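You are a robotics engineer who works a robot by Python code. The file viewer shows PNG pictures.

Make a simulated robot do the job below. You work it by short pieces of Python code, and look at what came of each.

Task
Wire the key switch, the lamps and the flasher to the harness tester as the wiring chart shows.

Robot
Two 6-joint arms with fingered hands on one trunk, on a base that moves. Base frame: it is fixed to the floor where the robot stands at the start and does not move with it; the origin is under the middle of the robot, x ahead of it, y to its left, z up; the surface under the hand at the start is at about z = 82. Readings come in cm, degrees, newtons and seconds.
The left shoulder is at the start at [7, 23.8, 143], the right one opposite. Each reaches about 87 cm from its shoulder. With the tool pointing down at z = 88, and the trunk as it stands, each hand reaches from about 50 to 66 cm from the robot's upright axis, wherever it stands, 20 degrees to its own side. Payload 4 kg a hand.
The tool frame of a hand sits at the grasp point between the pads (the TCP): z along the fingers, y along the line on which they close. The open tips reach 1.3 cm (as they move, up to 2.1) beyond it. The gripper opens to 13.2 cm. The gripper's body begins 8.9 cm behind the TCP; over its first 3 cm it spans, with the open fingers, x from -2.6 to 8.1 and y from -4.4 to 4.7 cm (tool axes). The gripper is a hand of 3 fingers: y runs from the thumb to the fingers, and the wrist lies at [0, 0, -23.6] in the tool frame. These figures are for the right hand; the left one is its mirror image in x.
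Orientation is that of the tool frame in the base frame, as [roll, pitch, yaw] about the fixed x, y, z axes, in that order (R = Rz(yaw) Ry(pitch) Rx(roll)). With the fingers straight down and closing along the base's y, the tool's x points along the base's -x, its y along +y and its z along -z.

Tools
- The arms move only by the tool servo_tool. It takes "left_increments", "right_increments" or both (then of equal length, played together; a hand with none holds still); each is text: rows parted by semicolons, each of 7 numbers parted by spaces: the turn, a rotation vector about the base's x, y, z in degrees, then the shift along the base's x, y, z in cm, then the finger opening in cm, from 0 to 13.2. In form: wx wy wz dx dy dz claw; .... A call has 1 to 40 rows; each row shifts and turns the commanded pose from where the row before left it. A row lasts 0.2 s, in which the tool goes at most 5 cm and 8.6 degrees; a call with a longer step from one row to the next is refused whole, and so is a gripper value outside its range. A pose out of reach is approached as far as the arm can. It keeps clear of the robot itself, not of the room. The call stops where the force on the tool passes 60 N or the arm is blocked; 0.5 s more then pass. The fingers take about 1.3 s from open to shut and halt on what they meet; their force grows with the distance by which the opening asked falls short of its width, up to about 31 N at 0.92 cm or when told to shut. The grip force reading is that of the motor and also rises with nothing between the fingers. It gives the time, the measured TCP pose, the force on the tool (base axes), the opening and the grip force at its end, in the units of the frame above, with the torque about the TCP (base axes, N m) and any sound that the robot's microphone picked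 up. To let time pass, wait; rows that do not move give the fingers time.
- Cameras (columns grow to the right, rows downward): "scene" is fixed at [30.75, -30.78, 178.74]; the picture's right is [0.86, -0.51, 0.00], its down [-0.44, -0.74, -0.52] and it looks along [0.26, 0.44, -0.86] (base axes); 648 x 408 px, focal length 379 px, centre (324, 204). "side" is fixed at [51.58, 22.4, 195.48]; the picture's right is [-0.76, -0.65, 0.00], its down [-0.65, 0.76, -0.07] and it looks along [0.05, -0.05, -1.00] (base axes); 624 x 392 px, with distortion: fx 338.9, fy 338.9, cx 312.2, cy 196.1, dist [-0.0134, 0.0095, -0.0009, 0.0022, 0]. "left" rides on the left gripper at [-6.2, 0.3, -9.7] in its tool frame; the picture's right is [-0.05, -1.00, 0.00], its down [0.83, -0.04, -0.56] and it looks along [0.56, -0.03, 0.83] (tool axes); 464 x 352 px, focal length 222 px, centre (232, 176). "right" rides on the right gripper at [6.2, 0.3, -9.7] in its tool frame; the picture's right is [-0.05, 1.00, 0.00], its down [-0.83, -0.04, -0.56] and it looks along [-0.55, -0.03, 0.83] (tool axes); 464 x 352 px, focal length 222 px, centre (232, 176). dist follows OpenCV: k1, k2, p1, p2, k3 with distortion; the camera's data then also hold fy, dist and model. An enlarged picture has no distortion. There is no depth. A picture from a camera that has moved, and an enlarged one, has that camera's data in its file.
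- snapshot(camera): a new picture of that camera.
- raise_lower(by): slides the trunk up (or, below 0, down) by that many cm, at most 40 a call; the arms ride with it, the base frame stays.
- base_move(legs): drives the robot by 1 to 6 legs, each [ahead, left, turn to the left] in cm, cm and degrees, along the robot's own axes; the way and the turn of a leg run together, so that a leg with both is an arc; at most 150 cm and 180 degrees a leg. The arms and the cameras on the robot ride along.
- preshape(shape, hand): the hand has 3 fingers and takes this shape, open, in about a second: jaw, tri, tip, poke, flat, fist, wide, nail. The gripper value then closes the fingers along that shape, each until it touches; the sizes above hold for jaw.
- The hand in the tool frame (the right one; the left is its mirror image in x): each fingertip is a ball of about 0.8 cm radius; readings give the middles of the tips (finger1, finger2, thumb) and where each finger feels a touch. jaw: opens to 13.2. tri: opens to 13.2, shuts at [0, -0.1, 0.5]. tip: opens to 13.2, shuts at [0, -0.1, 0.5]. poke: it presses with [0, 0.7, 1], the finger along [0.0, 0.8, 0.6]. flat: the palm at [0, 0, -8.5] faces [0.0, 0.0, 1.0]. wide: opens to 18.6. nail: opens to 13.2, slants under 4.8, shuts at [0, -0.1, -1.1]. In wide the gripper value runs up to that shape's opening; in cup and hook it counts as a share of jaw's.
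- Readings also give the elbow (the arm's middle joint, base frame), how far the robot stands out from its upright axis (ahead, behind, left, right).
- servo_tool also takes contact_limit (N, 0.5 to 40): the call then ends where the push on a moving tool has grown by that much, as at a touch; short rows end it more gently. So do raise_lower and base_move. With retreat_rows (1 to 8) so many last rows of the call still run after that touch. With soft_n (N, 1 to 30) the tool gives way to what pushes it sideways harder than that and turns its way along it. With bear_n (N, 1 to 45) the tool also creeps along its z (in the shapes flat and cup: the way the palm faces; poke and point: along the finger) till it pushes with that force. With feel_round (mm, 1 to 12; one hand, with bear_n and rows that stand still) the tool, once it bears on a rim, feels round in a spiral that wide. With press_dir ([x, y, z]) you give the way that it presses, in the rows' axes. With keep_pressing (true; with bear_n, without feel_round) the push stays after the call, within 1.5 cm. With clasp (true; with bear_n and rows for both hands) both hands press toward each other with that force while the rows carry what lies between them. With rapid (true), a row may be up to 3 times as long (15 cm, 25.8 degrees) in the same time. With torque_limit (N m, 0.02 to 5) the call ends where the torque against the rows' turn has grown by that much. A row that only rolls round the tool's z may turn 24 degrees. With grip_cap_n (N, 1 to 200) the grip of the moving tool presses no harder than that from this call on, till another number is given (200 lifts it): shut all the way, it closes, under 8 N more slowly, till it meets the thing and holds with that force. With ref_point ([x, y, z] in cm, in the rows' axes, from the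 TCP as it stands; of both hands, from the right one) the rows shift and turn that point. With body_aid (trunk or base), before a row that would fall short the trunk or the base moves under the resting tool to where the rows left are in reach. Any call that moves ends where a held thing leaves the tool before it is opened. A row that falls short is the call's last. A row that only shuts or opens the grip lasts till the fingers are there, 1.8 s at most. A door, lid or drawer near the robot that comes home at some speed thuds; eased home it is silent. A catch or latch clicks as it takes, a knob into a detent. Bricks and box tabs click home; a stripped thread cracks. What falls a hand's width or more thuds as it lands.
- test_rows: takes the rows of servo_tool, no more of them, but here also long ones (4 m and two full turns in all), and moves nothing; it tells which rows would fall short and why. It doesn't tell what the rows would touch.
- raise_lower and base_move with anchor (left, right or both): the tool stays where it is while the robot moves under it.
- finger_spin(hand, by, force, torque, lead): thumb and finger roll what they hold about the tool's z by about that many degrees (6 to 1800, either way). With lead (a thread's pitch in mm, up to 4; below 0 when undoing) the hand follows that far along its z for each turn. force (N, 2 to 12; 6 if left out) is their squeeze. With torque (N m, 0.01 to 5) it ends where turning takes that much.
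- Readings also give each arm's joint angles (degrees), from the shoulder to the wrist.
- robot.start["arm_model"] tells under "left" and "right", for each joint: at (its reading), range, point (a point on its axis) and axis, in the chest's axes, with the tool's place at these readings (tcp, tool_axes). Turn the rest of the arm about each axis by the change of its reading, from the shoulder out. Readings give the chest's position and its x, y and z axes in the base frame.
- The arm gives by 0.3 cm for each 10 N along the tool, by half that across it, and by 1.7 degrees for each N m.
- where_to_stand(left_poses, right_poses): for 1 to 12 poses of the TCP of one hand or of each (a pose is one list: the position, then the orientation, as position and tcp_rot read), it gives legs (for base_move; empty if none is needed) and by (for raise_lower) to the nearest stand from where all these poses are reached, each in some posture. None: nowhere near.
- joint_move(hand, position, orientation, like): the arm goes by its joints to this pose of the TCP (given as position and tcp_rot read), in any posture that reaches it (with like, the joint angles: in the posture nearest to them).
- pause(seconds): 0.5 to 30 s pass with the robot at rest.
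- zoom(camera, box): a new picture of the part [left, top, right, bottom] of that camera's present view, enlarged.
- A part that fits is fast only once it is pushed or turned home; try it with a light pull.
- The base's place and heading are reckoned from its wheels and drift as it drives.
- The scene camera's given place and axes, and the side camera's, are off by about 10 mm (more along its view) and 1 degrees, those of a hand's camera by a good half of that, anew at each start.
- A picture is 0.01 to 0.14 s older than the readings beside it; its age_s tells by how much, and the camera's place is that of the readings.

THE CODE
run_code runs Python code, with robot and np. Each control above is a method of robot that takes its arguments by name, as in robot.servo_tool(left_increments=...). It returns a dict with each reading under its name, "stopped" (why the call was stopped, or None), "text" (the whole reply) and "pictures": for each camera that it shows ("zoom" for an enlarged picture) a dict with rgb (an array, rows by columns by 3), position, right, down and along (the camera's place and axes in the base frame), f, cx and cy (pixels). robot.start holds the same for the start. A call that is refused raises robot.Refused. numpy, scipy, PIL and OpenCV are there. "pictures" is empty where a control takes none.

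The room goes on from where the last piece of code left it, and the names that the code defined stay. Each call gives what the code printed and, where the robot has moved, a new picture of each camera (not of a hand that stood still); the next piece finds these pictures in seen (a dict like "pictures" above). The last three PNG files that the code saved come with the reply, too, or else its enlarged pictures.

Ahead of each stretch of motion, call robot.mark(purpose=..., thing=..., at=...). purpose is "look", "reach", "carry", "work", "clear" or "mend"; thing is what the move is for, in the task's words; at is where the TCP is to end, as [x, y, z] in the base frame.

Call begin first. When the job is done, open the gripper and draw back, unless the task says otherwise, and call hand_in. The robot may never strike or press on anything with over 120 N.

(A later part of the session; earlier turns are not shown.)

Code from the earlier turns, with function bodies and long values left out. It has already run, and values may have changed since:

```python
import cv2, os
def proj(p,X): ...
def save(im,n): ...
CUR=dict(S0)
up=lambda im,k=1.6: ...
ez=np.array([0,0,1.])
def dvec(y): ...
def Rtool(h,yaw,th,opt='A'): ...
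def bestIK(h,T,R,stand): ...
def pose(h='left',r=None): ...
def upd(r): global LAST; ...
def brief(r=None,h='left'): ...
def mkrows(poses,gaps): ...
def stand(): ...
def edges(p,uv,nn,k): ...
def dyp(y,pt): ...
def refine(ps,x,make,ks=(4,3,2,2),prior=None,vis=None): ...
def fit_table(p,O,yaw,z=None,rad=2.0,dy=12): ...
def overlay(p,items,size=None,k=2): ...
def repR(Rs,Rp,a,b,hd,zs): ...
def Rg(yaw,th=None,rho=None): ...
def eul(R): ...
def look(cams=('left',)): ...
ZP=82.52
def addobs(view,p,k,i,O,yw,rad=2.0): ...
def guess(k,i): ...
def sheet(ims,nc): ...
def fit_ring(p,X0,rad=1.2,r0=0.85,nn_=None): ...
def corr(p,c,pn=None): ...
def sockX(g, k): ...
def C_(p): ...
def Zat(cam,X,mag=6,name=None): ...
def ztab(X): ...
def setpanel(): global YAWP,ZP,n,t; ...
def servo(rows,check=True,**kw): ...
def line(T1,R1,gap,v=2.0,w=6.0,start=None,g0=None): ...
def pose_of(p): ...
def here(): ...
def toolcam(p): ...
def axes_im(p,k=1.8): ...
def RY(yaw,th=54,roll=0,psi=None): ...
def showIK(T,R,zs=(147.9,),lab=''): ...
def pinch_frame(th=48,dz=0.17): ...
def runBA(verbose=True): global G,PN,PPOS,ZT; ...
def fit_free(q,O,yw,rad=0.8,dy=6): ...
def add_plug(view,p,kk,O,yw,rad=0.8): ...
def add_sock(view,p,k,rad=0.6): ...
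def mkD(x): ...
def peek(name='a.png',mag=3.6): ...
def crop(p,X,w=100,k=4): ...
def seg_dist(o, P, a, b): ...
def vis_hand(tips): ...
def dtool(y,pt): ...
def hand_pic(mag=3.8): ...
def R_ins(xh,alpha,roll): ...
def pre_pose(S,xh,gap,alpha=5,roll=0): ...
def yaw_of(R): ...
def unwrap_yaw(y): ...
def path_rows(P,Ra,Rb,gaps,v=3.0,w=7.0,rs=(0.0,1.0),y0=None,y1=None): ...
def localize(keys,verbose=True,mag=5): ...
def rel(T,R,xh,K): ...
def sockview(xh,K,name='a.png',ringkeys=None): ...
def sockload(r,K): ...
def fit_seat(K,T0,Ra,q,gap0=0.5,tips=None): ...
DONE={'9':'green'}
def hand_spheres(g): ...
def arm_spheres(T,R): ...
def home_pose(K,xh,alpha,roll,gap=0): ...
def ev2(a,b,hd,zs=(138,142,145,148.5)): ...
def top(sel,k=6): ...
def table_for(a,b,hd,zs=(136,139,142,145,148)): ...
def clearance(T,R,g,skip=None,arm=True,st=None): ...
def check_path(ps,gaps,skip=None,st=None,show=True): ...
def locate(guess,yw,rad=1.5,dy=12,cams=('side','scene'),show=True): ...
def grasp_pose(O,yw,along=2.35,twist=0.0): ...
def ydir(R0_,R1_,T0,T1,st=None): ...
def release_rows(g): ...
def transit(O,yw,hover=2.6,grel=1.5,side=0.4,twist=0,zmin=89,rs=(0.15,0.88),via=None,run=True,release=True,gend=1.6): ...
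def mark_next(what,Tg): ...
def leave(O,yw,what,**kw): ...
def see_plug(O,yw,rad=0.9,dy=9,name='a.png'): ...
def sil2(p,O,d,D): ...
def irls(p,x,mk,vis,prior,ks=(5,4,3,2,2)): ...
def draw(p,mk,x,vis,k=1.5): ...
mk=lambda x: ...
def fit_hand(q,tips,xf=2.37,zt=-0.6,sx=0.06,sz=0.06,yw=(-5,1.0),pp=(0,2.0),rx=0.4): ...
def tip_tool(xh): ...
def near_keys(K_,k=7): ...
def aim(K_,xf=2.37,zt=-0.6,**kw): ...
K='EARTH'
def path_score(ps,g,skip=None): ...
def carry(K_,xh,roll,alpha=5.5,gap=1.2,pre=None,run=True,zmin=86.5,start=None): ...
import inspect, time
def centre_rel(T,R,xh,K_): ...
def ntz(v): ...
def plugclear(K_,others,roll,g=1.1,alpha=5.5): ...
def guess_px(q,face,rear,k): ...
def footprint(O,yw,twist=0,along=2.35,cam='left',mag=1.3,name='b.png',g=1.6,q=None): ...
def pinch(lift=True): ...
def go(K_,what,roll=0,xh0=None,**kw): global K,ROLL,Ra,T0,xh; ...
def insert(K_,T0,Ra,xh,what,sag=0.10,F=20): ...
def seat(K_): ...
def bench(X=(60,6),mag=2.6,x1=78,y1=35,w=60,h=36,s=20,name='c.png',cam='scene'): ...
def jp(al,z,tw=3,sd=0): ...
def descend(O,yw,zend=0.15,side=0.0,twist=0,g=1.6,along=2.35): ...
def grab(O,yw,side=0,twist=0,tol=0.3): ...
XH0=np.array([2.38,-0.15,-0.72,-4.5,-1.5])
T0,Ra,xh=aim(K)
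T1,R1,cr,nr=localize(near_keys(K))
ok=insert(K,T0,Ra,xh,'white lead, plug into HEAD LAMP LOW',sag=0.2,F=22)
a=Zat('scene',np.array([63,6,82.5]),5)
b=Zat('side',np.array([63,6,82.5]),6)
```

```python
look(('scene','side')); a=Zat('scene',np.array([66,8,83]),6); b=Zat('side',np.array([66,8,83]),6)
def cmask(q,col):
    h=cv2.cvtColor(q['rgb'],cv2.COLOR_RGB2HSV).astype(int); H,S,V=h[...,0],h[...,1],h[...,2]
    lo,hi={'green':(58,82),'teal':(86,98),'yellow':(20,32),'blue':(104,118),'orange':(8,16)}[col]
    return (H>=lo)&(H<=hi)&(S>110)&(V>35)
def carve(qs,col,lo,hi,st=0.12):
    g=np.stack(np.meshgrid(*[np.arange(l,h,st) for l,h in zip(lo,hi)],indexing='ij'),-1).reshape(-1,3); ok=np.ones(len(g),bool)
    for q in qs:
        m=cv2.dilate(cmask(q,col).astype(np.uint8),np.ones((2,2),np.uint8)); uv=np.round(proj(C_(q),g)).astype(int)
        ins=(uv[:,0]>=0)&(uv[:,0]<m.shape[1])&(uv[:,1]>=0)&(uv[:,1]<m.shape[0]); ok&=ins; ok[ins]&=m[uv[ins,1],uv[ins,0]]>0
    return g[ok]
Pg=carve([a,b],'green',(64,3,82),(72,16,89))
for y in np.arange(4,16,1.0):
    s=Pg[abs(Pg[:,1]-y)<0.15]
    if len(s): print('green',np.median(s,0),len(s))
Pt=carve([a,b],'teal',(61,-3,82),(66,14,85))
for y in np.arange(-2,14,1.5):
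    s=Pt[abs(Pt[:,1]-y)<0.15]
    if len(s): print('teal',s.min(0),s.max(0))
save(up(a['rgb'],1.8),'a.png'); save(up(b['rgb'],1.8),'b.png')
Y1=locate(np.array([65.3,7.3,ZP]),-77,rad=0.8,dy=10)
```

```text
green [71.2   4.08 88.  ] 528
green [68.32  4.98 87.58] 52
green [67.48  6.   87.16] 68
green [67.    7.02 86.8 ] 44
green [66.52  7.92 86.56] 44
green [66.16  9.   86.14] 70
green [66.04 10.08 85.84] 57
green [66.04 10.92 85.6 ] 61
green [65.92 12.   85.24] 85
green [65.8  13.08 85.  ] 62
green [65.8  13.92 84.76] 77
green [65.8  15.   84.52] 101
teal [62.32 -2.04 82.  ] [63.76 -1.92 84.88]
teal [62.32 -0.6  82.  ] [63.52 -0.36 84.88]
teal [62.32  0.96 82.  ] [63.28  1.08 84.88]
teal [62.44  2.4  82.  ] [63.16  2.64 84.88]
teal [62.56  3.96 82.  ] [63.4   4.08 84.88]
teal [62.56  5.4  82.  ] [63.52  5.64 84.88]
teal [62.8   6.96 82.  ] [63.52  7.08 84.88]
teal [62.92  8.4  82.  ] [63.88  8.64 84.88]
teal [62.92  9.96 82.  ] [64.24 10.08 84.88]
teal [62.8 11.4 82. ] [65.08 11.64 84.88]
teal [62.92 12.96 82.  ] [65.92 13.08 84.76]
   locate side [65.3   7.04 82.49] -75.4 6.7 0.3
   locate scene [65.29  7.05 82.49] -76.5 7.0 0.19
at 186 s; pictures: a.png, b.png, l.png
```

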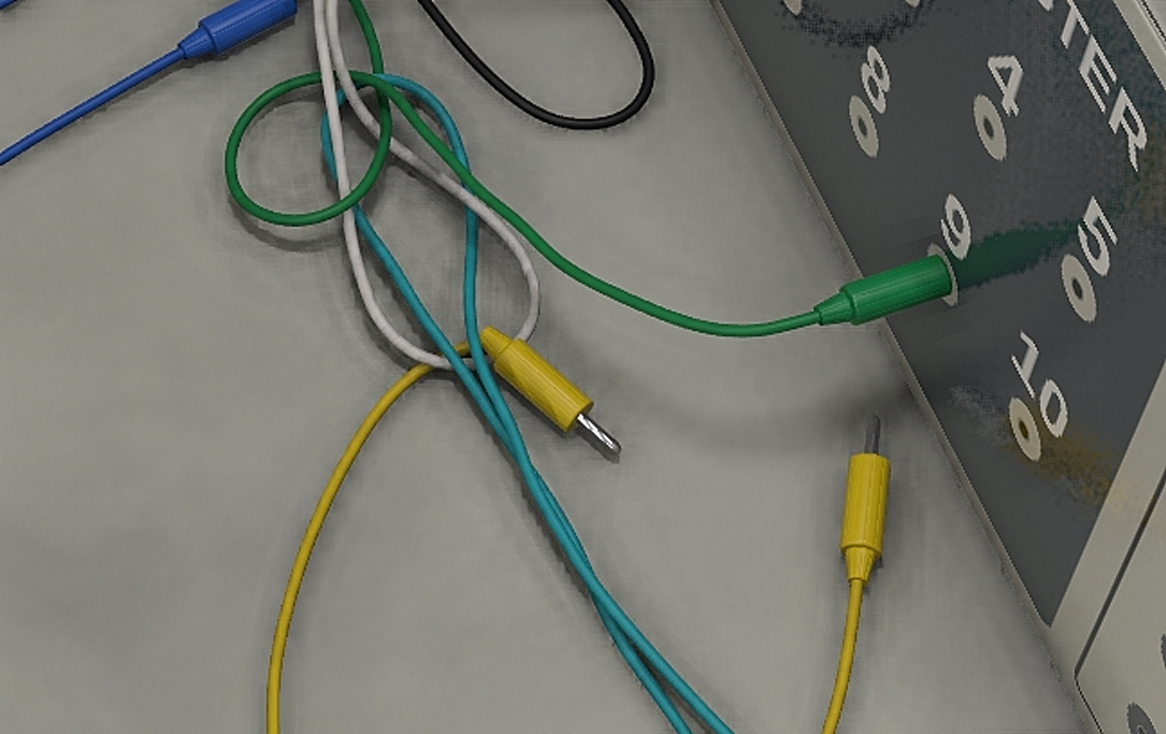

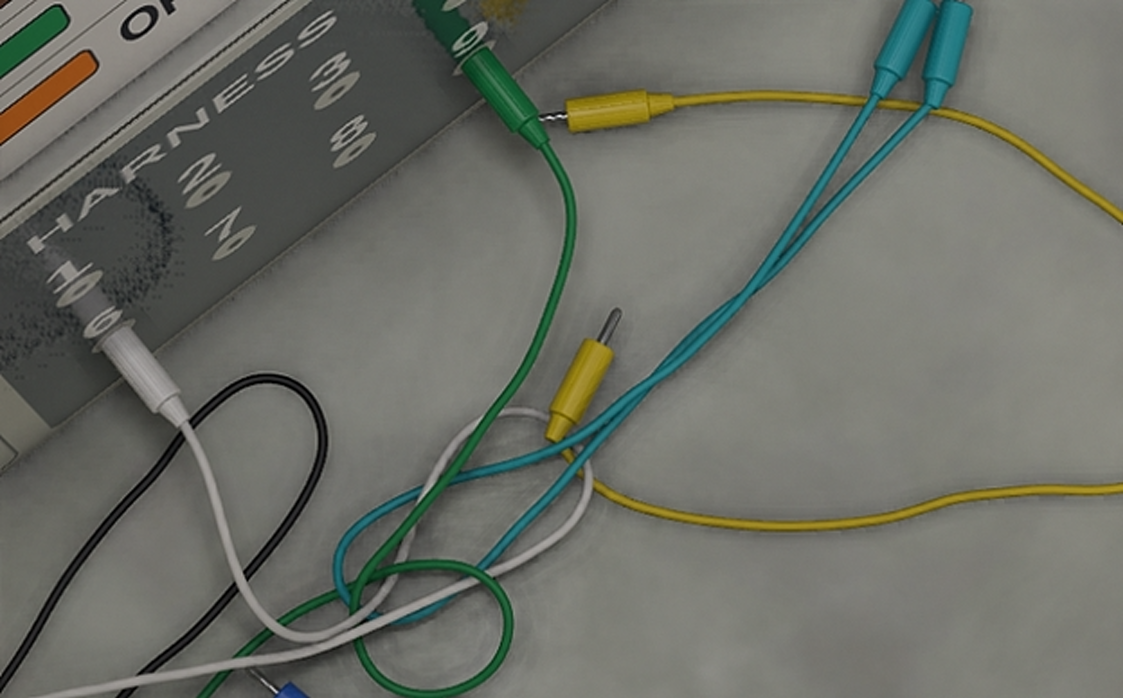

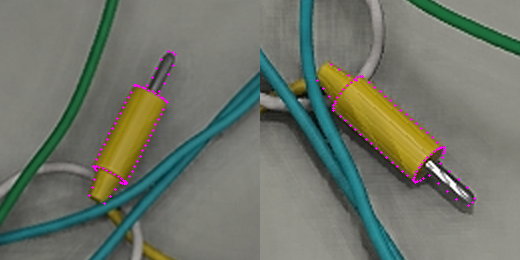

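```python
def room(K_,extra,rolls,g=1.0,alpha=5.5,z=None):
    old=dict(DONE)
    for k in extra: DONE[k]='x'
    st=stand()
    for r_ in rolls:
        T,R=home_pose(K_,XH0,alpha,r_); c=clearance(T,R,g); iks=[]
        for zz in (142.2,145,148):
            s=bestIK('left',T,R,[st[0],st[1],zz,st[3]]); iks.append(None if s is None else round(float(min(s[2],s[0][3]-20,84-s[0][1]))))
        print(K_,extra,'roll',r_,{k:round(float(v),2) for k,v in c.items() if k in('panel','lamp','plugs','table','chart')},iks)
    DONE.clear(); DONE.update(old)
room('10',['4','8','7','2'],(15,20,25,30,35))
room('10',['4','8','7','2','RIGHT'],(12,15,18))
room('8',['4'],(-20,-25,-30,-35))
room('8',[],(0,-8)); room('7',['8','4'],(-3,0,3)); room('4',['8'],(0,)); room('2',['8','7','4'],(0,-8)); room('3',['8','7','4','2'],(-3,0,3))
room('RIGHT',['10','4'],(-20,-25,-30)); room('FEED',['10','4','RIGHT'],(-10,-5,0))
```

```text
10 ['4', '8', '7', '2'] roll 15 {'panel': 0.54, 'chart': 0.77, 'table': 5.05, 'lamp': 2.1, 'plugs': -0.0} [28, 28, 16]
10 ['4', '8', '7', '2'] roll 20 {'panel': 0.54, 'chart': 0.61, 'table': 4.75, 'lamp': 1.5, 'plugs': 0.14} [27, 22, 7]
10 ['4', '8', '7', '2'] roll 25 {'panel': 0.54, 'chart': 0.4, 'table': 4.45, 'lamp': 1.03, 'plugs': 0.22} [26, 14, None]
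10 ['4', '8', '7', '2'] roll 30 {'panel': 0.54, 'chart': 0.12, 'table': 4.16, 'lamp': 0.44, 'plugs': 0.52} [18, -2, None]
10 ['4', '8', '7', '2'] roll 35 {'panel': -0.18, 'chart': -0.25, 'table': 3.87, 'lamp': -0.14, 'plugs': 0.95} [5, None, None]
10 ['4', '8', '7', '2', 'RIGHT'] roll 12 {'panel': 0.54, 'chart': 0.83, 'table': 5.23, 'lamp': 2.51, 'plugs': -0.24} [29, 31, 20]
10 ['4', '8', '7', '2', 'RIGHT'] roll 15 {'panel': 0.54, 'chart': 0.77, 'table': 5.05, 'lamp': 2.1, 'plugs': -0.13} [28, 28, 16]
10 ['4', '8', '7', '2', 'RIGHT'] roll 18 {'panel': 0.54, 'chart': 0.68, 'table': 4.87, 'lamp': 1.72, 'plugs': -0.45} [28, 25, 11]
8 ['4'] roll -20 {'panel': 0.54, 'chart': 0.93, 'table': 4.71, 'lamp': 7.71, 'plugs': -0.04} [43, 40, 32]
8 ['4'] roll -25 {'panel': 0.54, 'chart': 0.89, 'table': 4.39, 'lamp': 5.93, 'plugs': 0.07} [42, 38, 28]
8 ['4'] roll -30 {'panel': 0.23, 'chart': 0.84, 'table': 4.08, 'lamp': 4.24, 'plugs': 0.42} [41, 34, 23]
8 ['4'] roll -35 {'panel': 0.04, 'chart': 0.79, 'table': 3.77, 'lamp': 2.68, 'plugs': 0.91} [38, 29, 17]
8 [] roll 0 {'panel': 0.54, 'chart': 1.03, 'table': 5.57, 'lamp': 12.52, 'plugs': 0.12} [36, 40, 36]
8 [] roll -8 {'panel': 0.54, 'chart': 1.02, 'table': 5.46, 'lamp': 11.7, 'plugs': 0.55} [41, 44, 36]
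7 ['8', '4'] roll -3 {'panel': 0.54, 'chart': 1.11, 'table': 5.59, 'lamp': 8.1, 'plugs': -0.22} [41, 44, 36]
7 ['8', '4'] roll 0 {'panel': 0.54, 'chart': 1.1, 'table': 5.56, 'lamp': 8.54, 'plugs': -0.06} [39, 43, 36]
7 ['8', '4'] roll 3 {'panel': 0.54, 'chart': 1.08, 'table': 5.5, 'lamp': 8.66, 'plugs': -0.05} [37, 41, 36]
4 ['8'] roll 0 {'panel': 0.59, 'chart': 1.53, 'table': 12.58, 'lamp': 6.67, 'plugs': 6.17} [23, 27, 32]
2 ['8', '7', '4'] roll 0 {'panel': 0.59, 'chart': 1.53, 'table': 12.58, 'lamp': 6.76, 'plugs': 3.84} [31, 34, 37]
2 ['8', '7', '4'] roll -8 {'panel': 0.59, 'chart': 1.44, 'table': 12.48, 'lamp': 6.27, 'plugs': 4.52} [32, 36, 40]
3 ['8', '7', '4', '2'] roll -3 {'panel': 0.59, 'chart': 1.5, 'table': 12.6, 'lamp': 11.09, 'plugs': -0.22} [29, 32, 36]
3 ['8', '7', '4', '2'] roll 0 {'panel': 0.59, 'chart': 1.53, 'table': 12.58, 'lamp': 11.22, 'plugs': -0.06} [26, 30, 34]
3 ['8', '7', '4', '2'] roll 3 {'panel': 0.59, 'chart': 1.55, 'table': 12.52, 'lamp': 11.01, 'plugs': -0.05} [24, 28, 32]
RIGHT ['10', '4'] roll -20 {'panel': 0.54, 'chart': 0.92, 'table': 6.22, 'lamp': 0.12, 'plugs': 1.69} [42, 39, 30]
RIGHT ['10', '4'] roll -25 {'panel': 0.54, 'chart': 0.79, 'table': 5.9, 'lamp': 0.22, 'plugs': 1.26} [45, 39, 30]
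RIGHT ['10', '4'] roll -30 {'panel': 0.54, 'chart': 0.64, 'table': 5.58, 'lamp': 0.45, 'plugs': 0.74} [44, 37, 28]
FEED ['10', '4', 'RIGHT'] roll -10 {'panel': 0.11, 'chart': 0.22, 'table': 2.85, 'lamp': 0.64, 'plugs': -0.12} [34, 25, 11]
FEED ['10', '4', 'RIGHT'] roll -5 {'panel': 0.37, 'chart': 0.25, 'table': 3.03, 'lamp': 0.11, 'plugs': 0.34} [32, 23, 7]
FEED ['10', '4', 'RIGHT'] roll 0 {'panel': 0.52, 'chart': 0.25, 'table': 3.06, 'lamp': -0.26, 'plugs': 0.87} [29, 19, -4]
at 186 s; pictures: none, as the robot has not moved
```

```python
O,yw=np.array([65.3,7.05,ZP]),-76.0
H0=np.array([59.5,5.0,ZP]); H1=np.array([66.55,8.15,83.0])
rows,Tg=transit(H0+2.35*dvec(-66),-66,hover=1.75,side=0,grel=1.6,run=False)
robot.mark(purpose='reach',thing='yellow lead, first plug',at=[66.6,8.2,82.1])
Rh=Rtool('left',-66,0); Th=Tg+1.75*ez
r2=line(H1,Rh,3.6,v=1.6,start=(Th,Rh)); r2[0][6]=1.8; r2[1][6]=2.2; r2[2][6]=2.8
print(clearance(H1,Rh,3.6),len(rows),len(r2))
allr=rows+r2
for i in range(0,len(allr),40): r=servo(allr[i:i+40])
O2,y2=see_plug(O,yw,rad=0.6,dy=8)
```

```text
path 14 rows {'panel': 0.9, 'chart': 1.3, 'wall': 8.5, 'table': 1.8, 'lamp': 0.4, 'plugs': 2.9, 'ik': 7.5, 'jump': 20}
{'panel': 1.39531624895005, 'chart': 2.8538695100999014, 'wall': 28.77317796601951, 'table': 1.3799999999999955, 'lamp': 13.11507705302934, 'plugs': 4.584583035423931, 'ik': 35.314598470195804} 17 7
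t 191.7 stop None | pos [66.51, 8.18, 83.01] rot [180.0, -0.7, -66.5] F [-0.7, -0.1, -0.7] gap 3.55 grip 0.0 q [5.8, 29.2, 0.0, 72.5, 29.9, -79.8, -117.1] chest 142.19
   seen [65.36  6.78 82.49] -77.4 6.9 0.62 in tool [0.54 1.68 0.61] TCP z cam/read 83.09 83.01
at 192 s; pictures: scene, left, side, a.png
```

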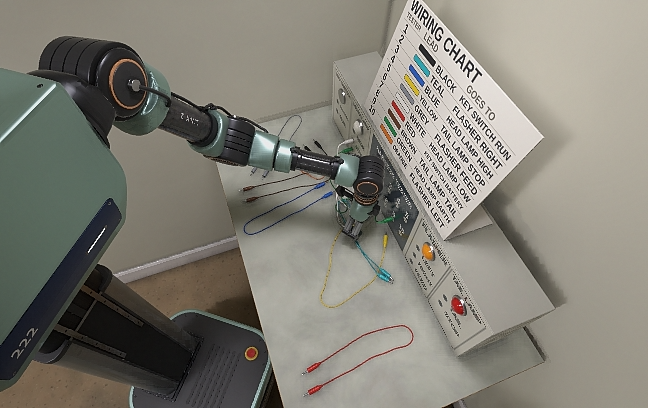

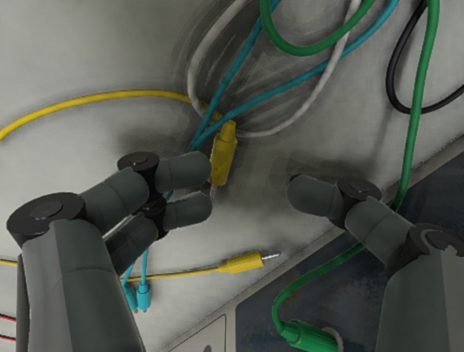

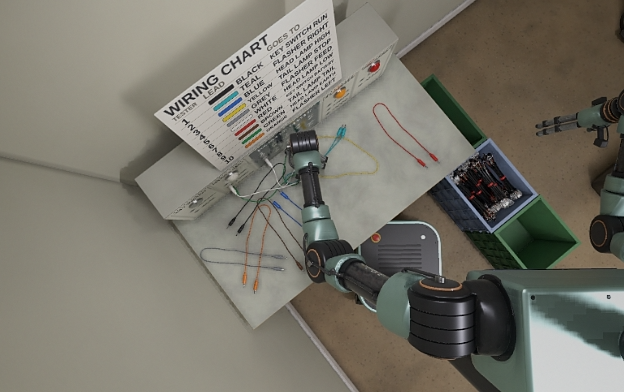

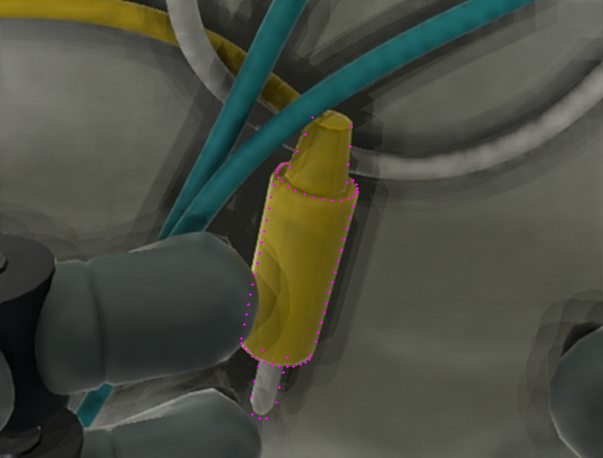

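```python
T,R=here(); T[2]=83.05
Tf=np.array([67.13,7.95,82.0])+0.25*dvec(-47+90)
robot.mark(purpose='reach',thing='yellow lead, first plug',at=[67.2,8.0,81.8])
ps=[(T,R),(np.r_[T[:2],82.55],R),(np.r_[T[:2],82.15],R)]; gs=[3.6,3.6]
for s,g in ((0.25,3.1),(0.5,2.6),(0.75,2.1),(1,1.6),(1,1.6)):
    ps.append((np.r_[(T+(Tf-T)*s)[:2],82.12-0.12*s],Rtool('left',-66.5+19.5*s,0))); gs.append(g)
r=servo(mkrows(ps,gs)); print(r.get('left_touch'))
O2,y2=see_plug(np.array([67.5,7.54,ZP]),-50,rad=1.0,dy=18)
```

```text
t 193.6 stop None | pos [67.37, 8.23, 82.08] rot [-179.9, 0.1, -46.8] F [-0.9, -0.2, -0.1] gap 1.69 grip 0.1 q [8.2, 28.4, 0.0, 67.7, 28.8, -78.5, -99.4] chest 142.19
None
   seen [67.35  7.55 82.49] -51.5 7.2 0.37 in tool [ 0.45  0.47 -0.41] TCP z cam/read 82.07 82.08
at 194 s; pictures: scene, left, side, a.png
```

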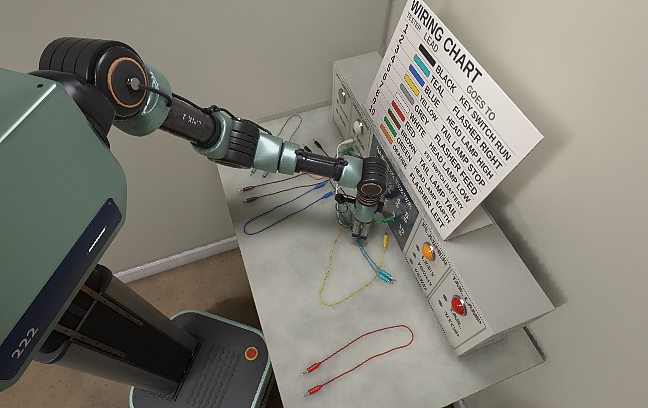

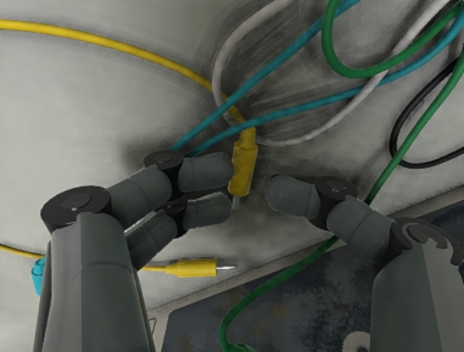

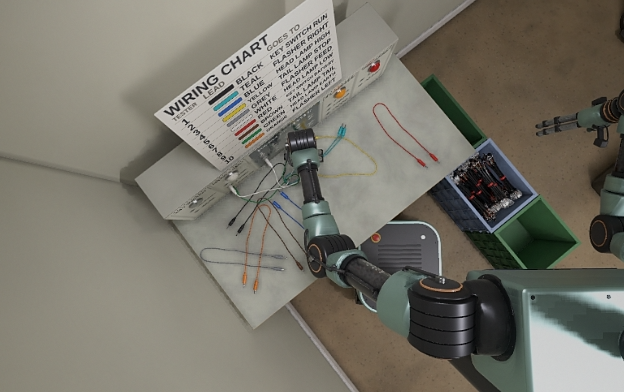

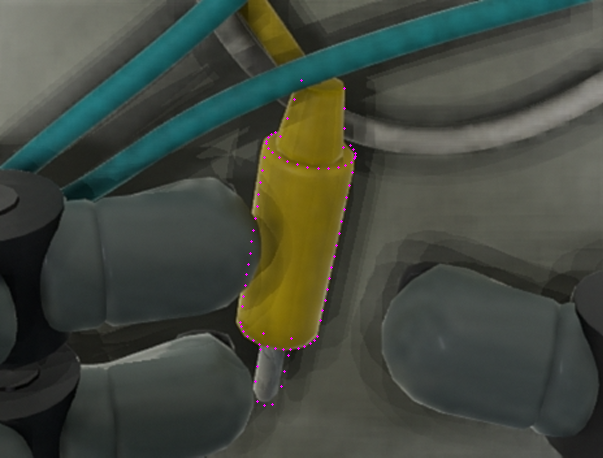

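```python
T,R=here(); dd=R@np.array([-0.2,0.22,0])
r=servo([[0,0,0,0.6*dd[0],0.6*dd[1],-0.15,1.6],[0,0,0,0.4*dd[0],0.4*dd[1],-0.13,1.6]])
r=servo([[0,0,0,0,0,0,1.6]]*4,bear_n=3); print(r.get('left_touch'))
O2,y2=see_plug(O2,y2,rad=0.6,dy=10)
```

```text
t 194.3 stop None | pos [67.0, 8.22, 81.95] rot [-179.9, 0.1, -46.9] F [1.1, 0.9, -0.5] gap 1.52 grip 0.1 q [7.5, 28.3, 0.0, 68.4, 28.7, -78.4, -99.1] chest 142.19
t 195.7 stop None | pos [66.98, 8.32, 81.77] rot [180.0, 0.1, -46.9] F [-0.7, 0.2, 3.3] gap 1.59 grip 0.0 q [7.8, 28.1, 0.0, 67.6, 28.5, -77.9, -99.4] chest 142.19
    ['left_touch: [[-1.22, 1.59, -0.29], [1.1, 1.54, -0.26], [-0.03, -1.67, -0.28]]']
[[-1.22, 1.59, -0.29], [1.1, 1.54, -0.26], [-0.03, -1.67, -0.28]]
   seen [67.32  7.37 82.49] -52.3 7.2 0.81 in tool [ 0.84  0.32 -0.65] TCP z cam/read 81.84 81.77
at 196 s; pictures: scene, left, side, a.png
```

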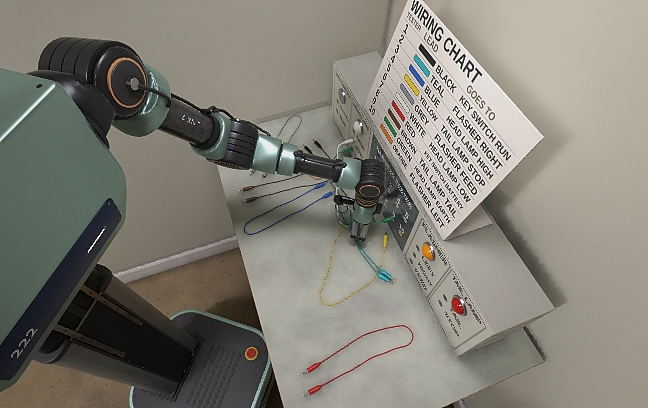

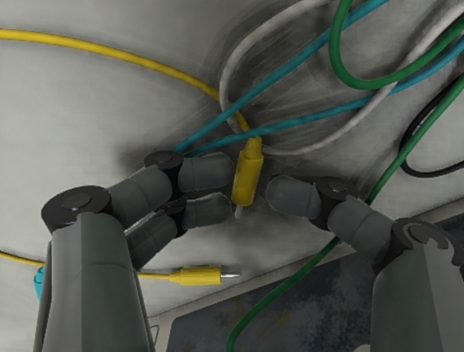

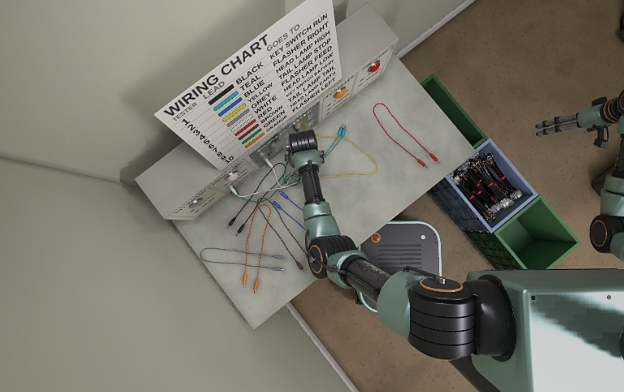

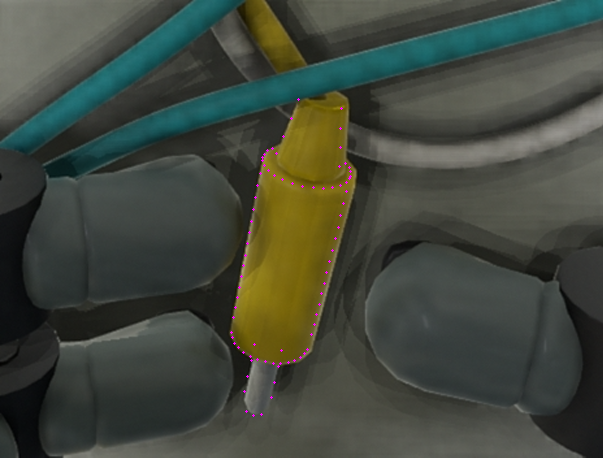

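```python
d=dvec(-47)
r=servo([[0,0,0,0,0,0.26,1.6],[0,0,0,0,0,0,0],[0,0,0,0,0,0,0],[0,0,0,*(0.3*d+0.4*ez),0],[0,0,0,*(0.3*d+0.7*ez),0],[0,0,0,0,0,0.7,0]],grip_cap_n=12); print(r['left_fingertips'],r.get('left_touch'))
q=hand_pic(2.6); save(up(q['rgb'],1.3),'a.png')
```

```text
t 197.8 stop None | pos [67.21, 7.93, 83.44] rot [-179.9, 0.1, -46.9] F [-0.3, 0.1, -0.7] gap 0.29 grip 5.5 q [7.5, 29.2, 0.0, 71.1, 29.3, -80.9, -98.0] chest 142.13
    ['left_touch: [[-1.05, 0.36, -0.89], [1.22, 0.23, -0.58], [-0.06, -0.51, -0.87]]']
[[-1.21, 1.04, -1.02], [1.22, 0.8, -1.1], [0.0, -1.14, -1.16]] [[-1.05, 0.36, -0.89], [1.22, 0.23, -0.58], [-0.06, -0.51, -0.87]]
at 198 s; pictures: scene, left, side, a.png
```

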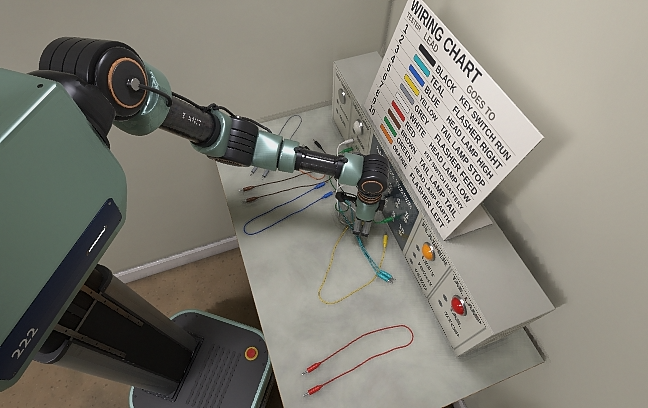

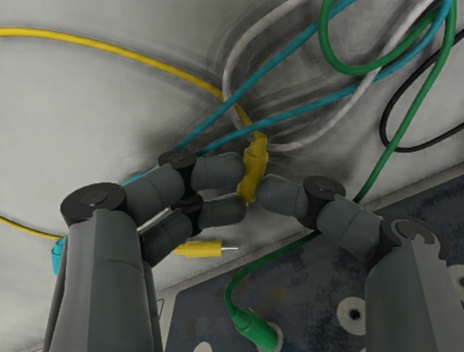

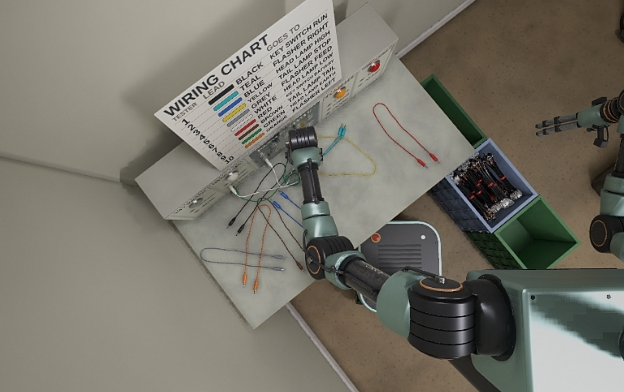

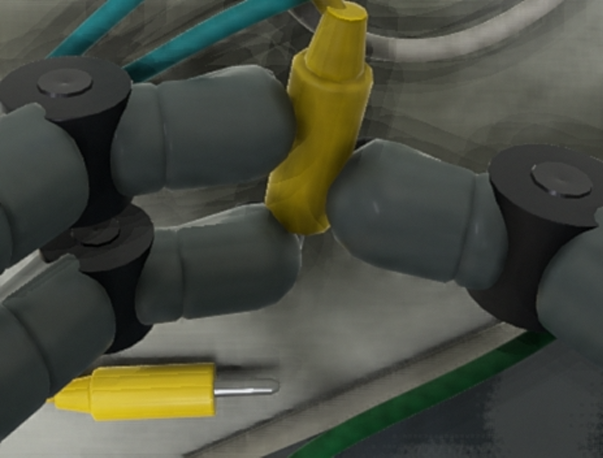

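```python
T,R=here(); Rp=Rtool('left',172,0)
P=[T,np.array([64.3,6.4,84.6]),np.array([60,7,89.0]),np.array([53,10,89.5]),np.array([47.6,11.8,85.0]),np.array([48.2,11.9,82.6]),np.array([48.4,11.9,81.95])]
rows,ps=path_rows(P,R,Rp,0,v=2.5,w=8,rs=(0.1,0.85),y0=-46.9,y1=172); w=check_path(ps,[0.4]*len(rows))
print([np.round(bestIK('left',*p_,stand())[0]).astype(int).tolist() for p_ in ps[::6]+ps[-1:]])
assert w['ik']>5 and w['jump']<25 and w['plugs']>0.3
robot.mark(purpose='carry',thing='yellow lead, first plug, out of the knot to free bench',at=[48.4,11.9,81.9])
for i in range(0,len(rows),40): r=servo(rows[i:i+40])
print(r['left_fingertips'],r.get('left_touch')); bench(X=(58,8),x1=78,h=38)
```

```text
path 33 rows {'panel': 1.8, 'chart': 2.5, 'wall': 19.0, 'table': 0.3, 'lamp': 12.7, 'plugs': 3.2, 'ik': 23.3, 'jump': 9}
[[9, 29, 0, 69, 29, -81, -99], [1, 28, 0, 87, 28, -88, -62], [-5, 30, 0, 97, 30, -92, -10], [-12, 32, 0, 105, 31, -91, 42], [-18, 33, 0, 111, 31, -90, 93], [-25, 27, 0, 112, 24, -85, 138], [-23, 23, 0, 104, 22, -80, 135]]
t 204.9 stop None | pos [48.39, 12.0, 82.02] rot [-179.7, 0.3, 171.4] F [0.6, -0.2, 2.7] gap 0.2 grip 9.1 q [-24.2, 23.7, 0.0, 104.7, 22.0, -78.9, 135.5] chest 142.1
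    ['left_touch: [[-1.11, 0.4, -0.9], [1.22, 0.2, -0.64], [-0.09, -0.41, -0.84]]']
[[-1.21, 1.04, -1.02], [1.21, 0.65, -1.07], [0.0, -1.06, -1.24]] [[-1.11, 0.4, -0.9], [1.22, 0.2, -0.64], [-0.09, -0.41, -0.84]]
at 205 s; pictures: scene, left, side, c.png
```

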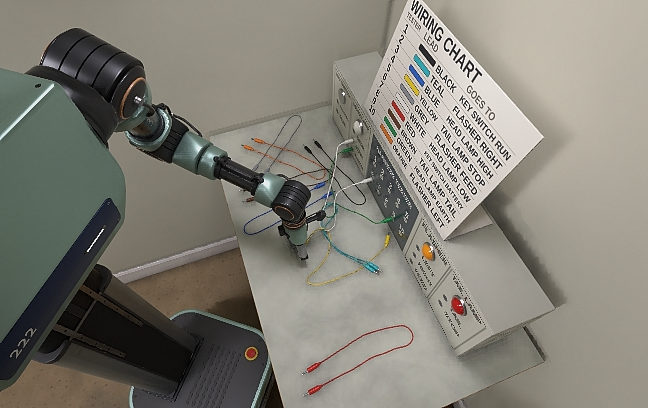

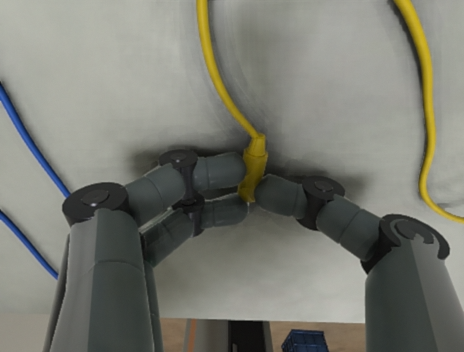

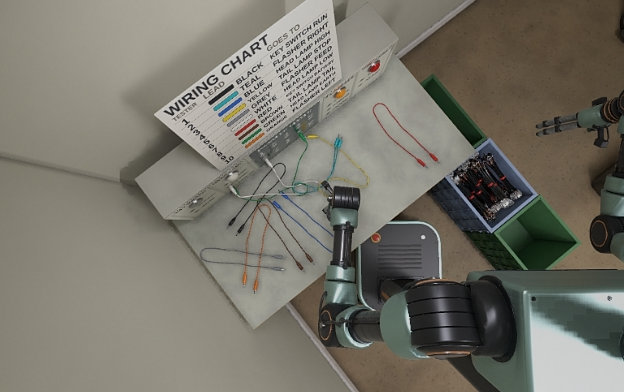

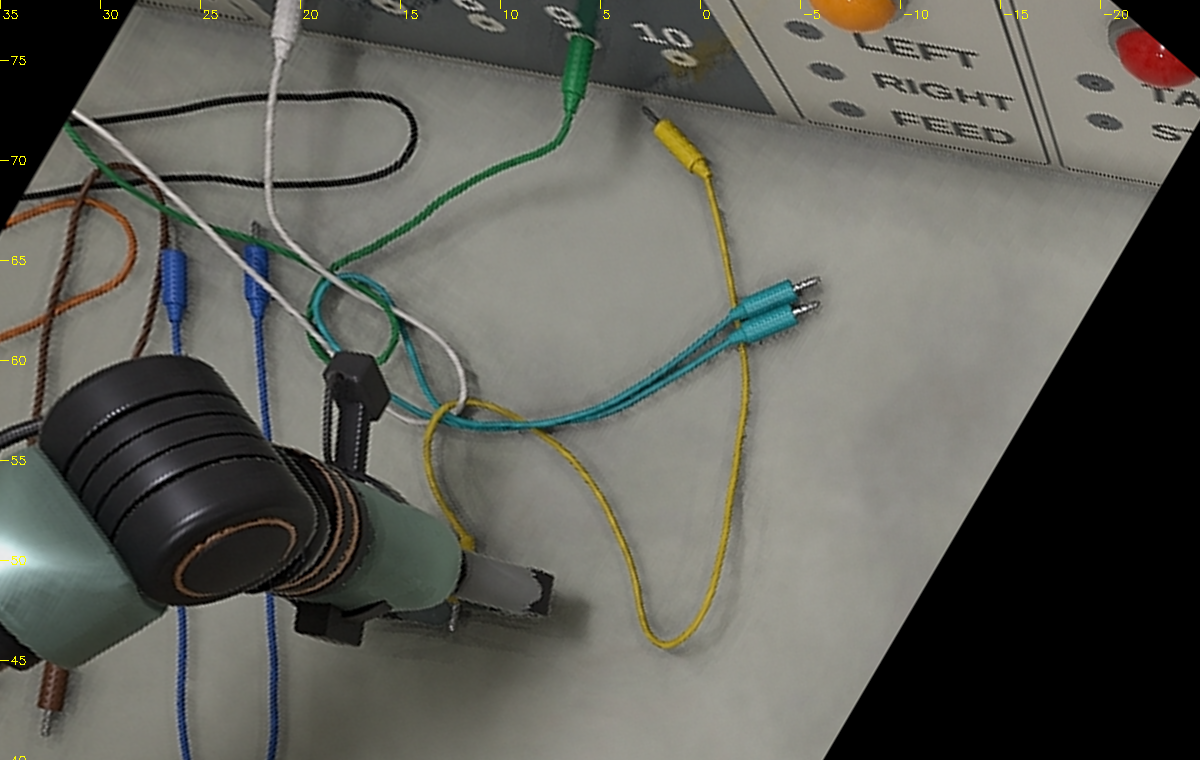

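```python
B0=locate(np.array([43,36.7,ZP]),169,rad=0.8,dy=8); B1=locate(np.array([42.4,32.7,ZP]),169,rad=0.8,dy=8,show=False)
def marg(T,R,zs=(142.2,145,148,149.3)):
    st=stand(); out=[]
    for zz in zs:
        s=bestIK('left',T,R,[st[0],st[1],zz,st[3]]); out.append(None if s is None else round(float(min(s[2],s[0][3]-20,84-s[0][1]))))
    return out
for nm,B in (('b0',B0),('b1',B1)):
    for tw in (-20,0,20):
        T,R=grasp_pose(*B,twist=tw); print(nm,tw,marg(T,R),marg(T+2.6*ez,R))
    showIK(*grasp_pose(*B),(148,149.3))
for p_ in ((46,30,88),(47,25,92),(49,18,96),(53,8,99),(58,-2,100),(50,25,95),(55,25,98)):
    print(p_,[marg(np.array(p_),Rtool('left',y,0),(145,149.3)) for y in (169,90,0)])
```

```text
locate side [43.25 36.44 82.49] 168.9 5.7 0.28
   locate scene [43.2  36.15 82.49] 170.9 3.5 0.2
   locate side [42.51 32.39 82.49] 169.3 5.7 0.27
   locate scene [42.53 32.39 82.49] 169.1 4.2 0.15
b0 -20 [0, 8, 15, 18] [-12, 1, 9, 12]
b0 0 [0, 8, 15, 18] [-12, 1, 9, 12]
b0 20 [0, 8, 15, 18] [-12, 1, 9, 12]
 148 [-51, 45, 89, 45, -38, 126] m15 | [-51, 45, 89, -135, 38, -54] m15
 149.3 [-48, 42, 86, 45, -39, 122] m18 | [-48, 42, 86, -135, 39, -58] m18
b1 -20 [6, 13, 18, 21] [-2, 7, 13, 16]
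b1 0 [6, 13, 18, 21] [-2, 7, 13, 16]
b1 20 [5, 13, 18, 21] [-6, 6, 13, 16]
 148 [-48, 40, 93, 39, -44, 130] m18 | [-48, 40, 93, -141, 44, -50] m18
 149.3 [-45, 38, 90, 38, -44, 127] m21 | [-45, 38, 90, -142, 44, -53] m21
(46, 30, 88) [[0, 13], [0, 13], [0, 13]]
(47, 25, 92) [[None, 15], [None, 15], [None, 15]]
(49, 18, 96) [[8, 23], [13, 26], [13, 26]]
(53, 8, 99) [[15, 19], [15, 19], [15, 19]]
(58, -2, 100) [[5, 12], [5, 12], [5, 12]]
(50, 25, 95) [[None, 9], [None, 9], [None, 9]]
(55, 25, 98) [[None, None], [None, None], [None, None]]
at 205 s; pictures: l.png
```

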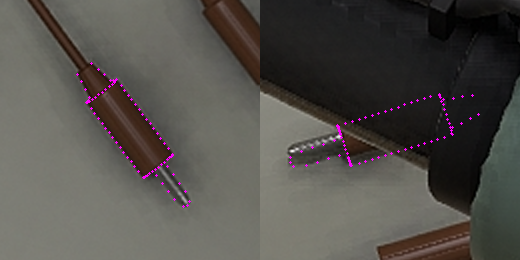

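```python
O,yw=B0; Tg,Rg_=grasp_pose(O,yw)
robot.mark(purpose='clear',thing='yellow lead, first plug',at=[48.4,12.0,88.4])
r=servo([[0,0,0,0,0,0.05,2.0],[0,0,0,0,0,0,2.0]])
r=upd(robot.raise_lower(by=6.6)); brief()
robot.mark(purpose='reach',thing='brown lead, first plug',at=[round(float(v),1) for v in Tg])
T,R=here(); Th=Tg+2.3*ez-0.45*dvec(yw+90)
rows,ps=path_rows([T,np.array([46.8,24,87.3]),0.12*T+0.88*Th+0.6*ez,Th],R,Rg_,1.6,v=3.6,y0=171.4,y1=yw); w=check_path(ps,[1.6]*len(rows)); assert w['ik']>3
r=servo(rows); time.sleep(0.5); O,yw=see_plug(O,yw,rad=0.8,dy=8)
```

```text
t 206.2 stop None | pos [48.19, 11.88, 81.96] rot [-179.7, 0.2, 171.4] F [0.0, 0.8, 0.4] gap 1.82 grip 0.0 q [-24.3, 23.6, 0.0, 104.9, 21.9, -79.1, 135.5] chest 142.22
t 207.6 stop None | pos [48.31, 11.94, 88.58] rot [-179.7, 0.2, 171.4] F [1.3, 0.3, 0.7] gap 1.82 grip 0.1 q [-24.4, 23.8, 0.0, 105.5, 22.1, -79.4, 135.8] chest 148.43
   path 10 rows {'panel': 17.9, 'chart': 22.5, 'wall': 7.8, 'table': 2.3, 'lamp': 21.1, 'plugs': 17.7, 'ik': 10.4, 'jump': 7}
t 209.9 stop None | pos [45.79, 36.83, 83.97] rot [-180.0, -0.1, 169.1] F [0.3, -0.1, -0.5] gap 1.69 grip 0.0 q [-56.4, 49.4, 0.0, 93.1, 46.0, -35.6, 131.2] chest 148.46
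   seen [43.37 36.37 82.49] 169.0 4.3 0.23 in tool [ 2.37 -0.85  1.41] TCP z cam/read 83.9 83.97
at 210 s; pictures: scene, right, left, side, a.png
```

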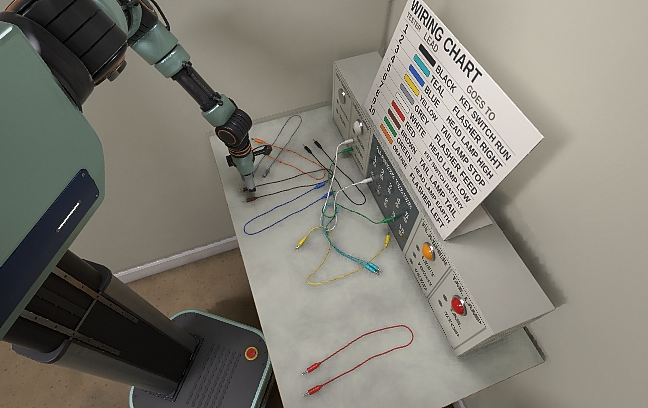

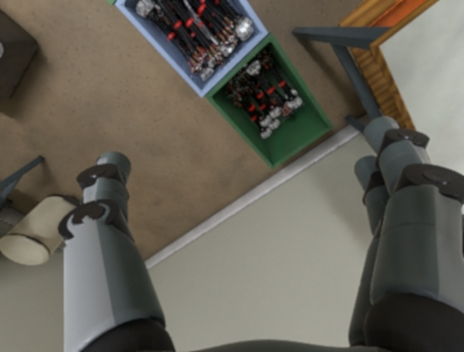

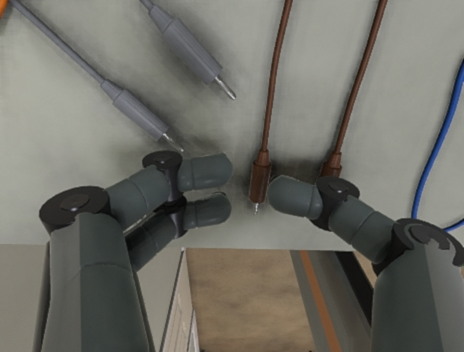

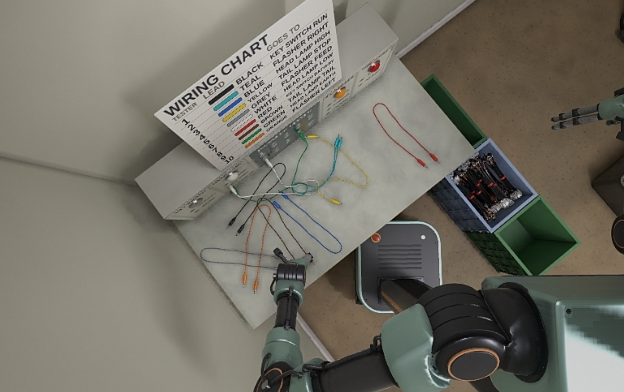

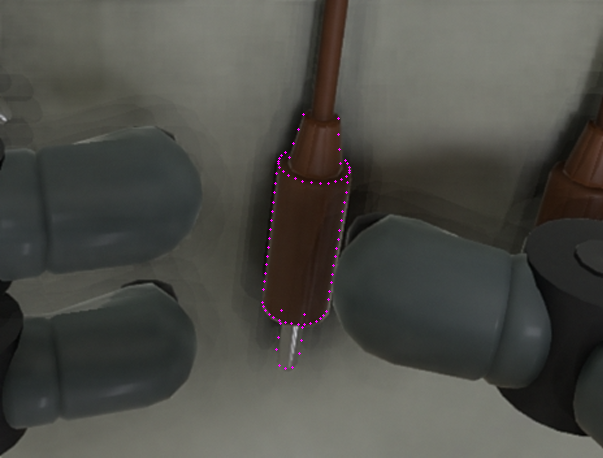

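```python
q=CUR['left']; Os=O-0.6*dvec(yw+90)
save(np.hstack([footprint(O,yw,0,2.35,q=q,name=None),footprint(Os,yw,0,2.35,q=q,name=None),footprint(Os,yw,8,2.35,q=q,name=None)]),'b.png')
```

```text
at 210 s; pictures: b.png
```

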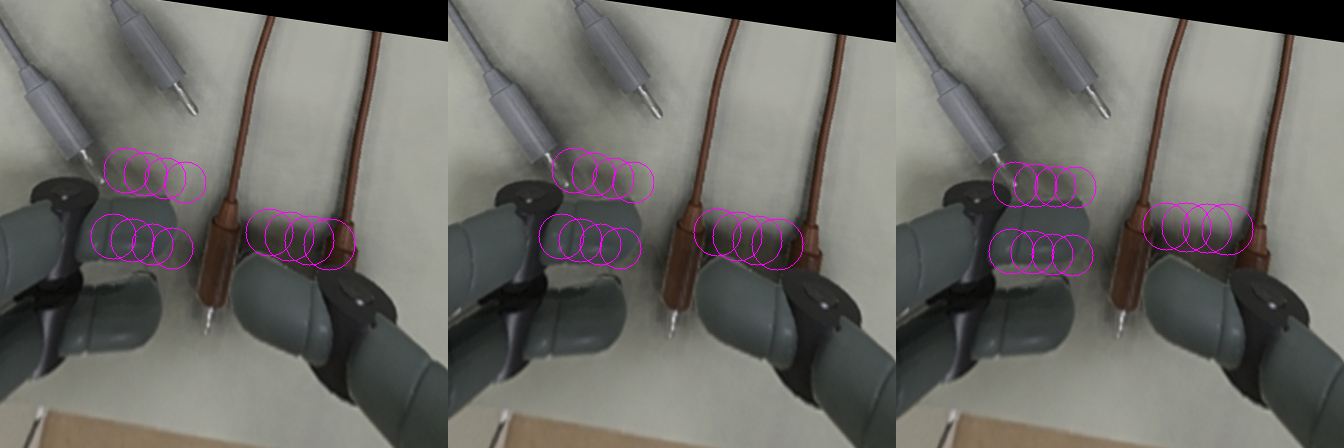

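```python
print(grab(O,yw,side=-0.35))
```

```text
t 211.2 stop None | pos [45.46, 35.81, 82.05] rot [-179.3, 0.0, 168.8] F [1.1, 3.4, 12.7] gap 1.51 grip 0.1 q [-51.8, 44.3, 0.0, 89.5, 45.7, -37.4, 125.4] chest 148.59
    ['left_touch: [-, -, [-0.07, -3.79, -0.87]]']
   seen [43.14 36.39 82.49] 169.1 4.6 0.41 in tool [ 2.3   0.16 -0.35] TCP z cam/read 82.14 82.05
   OFF [-0.05  0.17 -0.35]
False
at 211 s; pictures: scene, left, side, a.png
```

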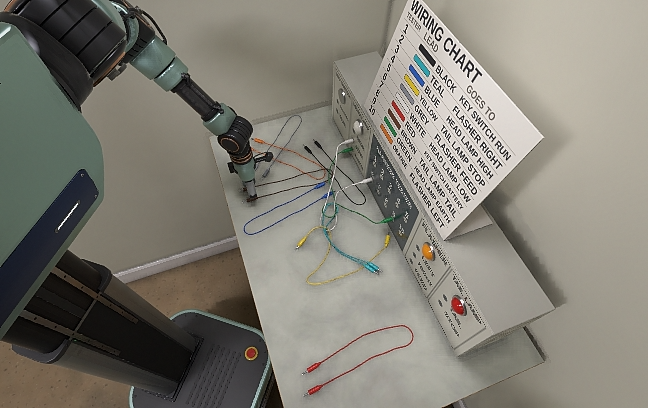

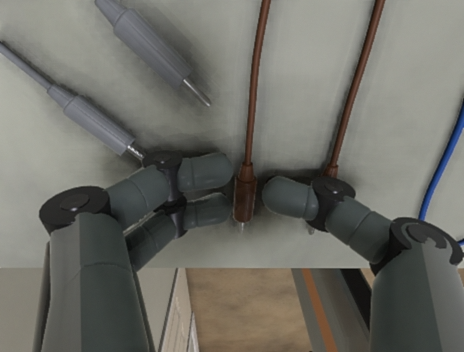

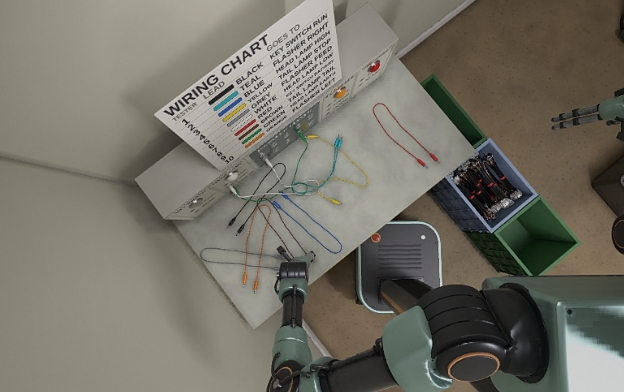

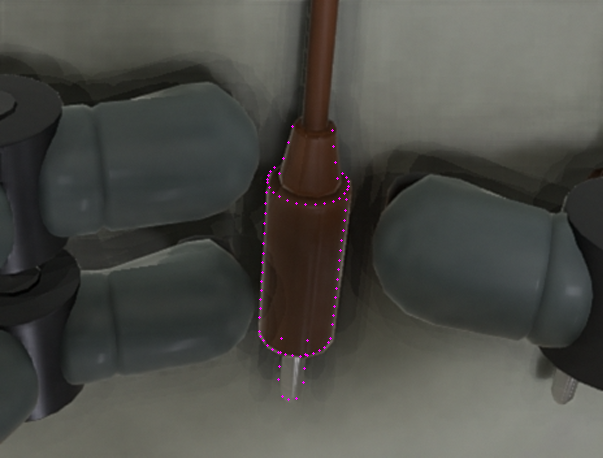

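```python
O=np.array([43.14,36.39,ZP]); yw=169.1; Tg,Rg_=grasp_pose(O,yw); d=dvec(yw); T,R=pose()
robot.mark(purpose='mend',thing='brown lead, first plug',at=[round(float(v),1) for v in Tg])
l=dvec(yw+90)
rows=[[0,0,0,*(0.55*ez-0.1*l),1.6],[0,0,0,*(-0.8*d+0.05*ez),1.6],[0,0,0,*(-0.7*d-0.2*ez),1.6],[0,0,0,*(-0.35*ez),1.6],[0,0,0,*(0.5*d),1.6],[0,0,0,*(0.6*d),1.6],[0,0,0,*(0.4*d),1.6]]
r=servo(rows); print(r.get('left_touch')); time.sleep(0.3); O2,y2=see_plug(O,yw,rad=0.8,dy=10)
```

```text
t 213.1 stop None | pos [45.46, 35.85, 81.95] rot [180.0, -0.1, 168.6] F [0.3, -0.3, -0.5] gap 1.63 grip 0.1 q [-51.5, 43.9, 0.0, 89.3, 44.5, -38.0, 125.9] chest 148.53
None
   seen [43.19 36.29 82.49] 168.9 4.6 0.37 in tool [ 2.35 -0.01 -0.56] TCP z cam/read 81.93 81.95
at 213 s; pictures: scene, side, a.png
```

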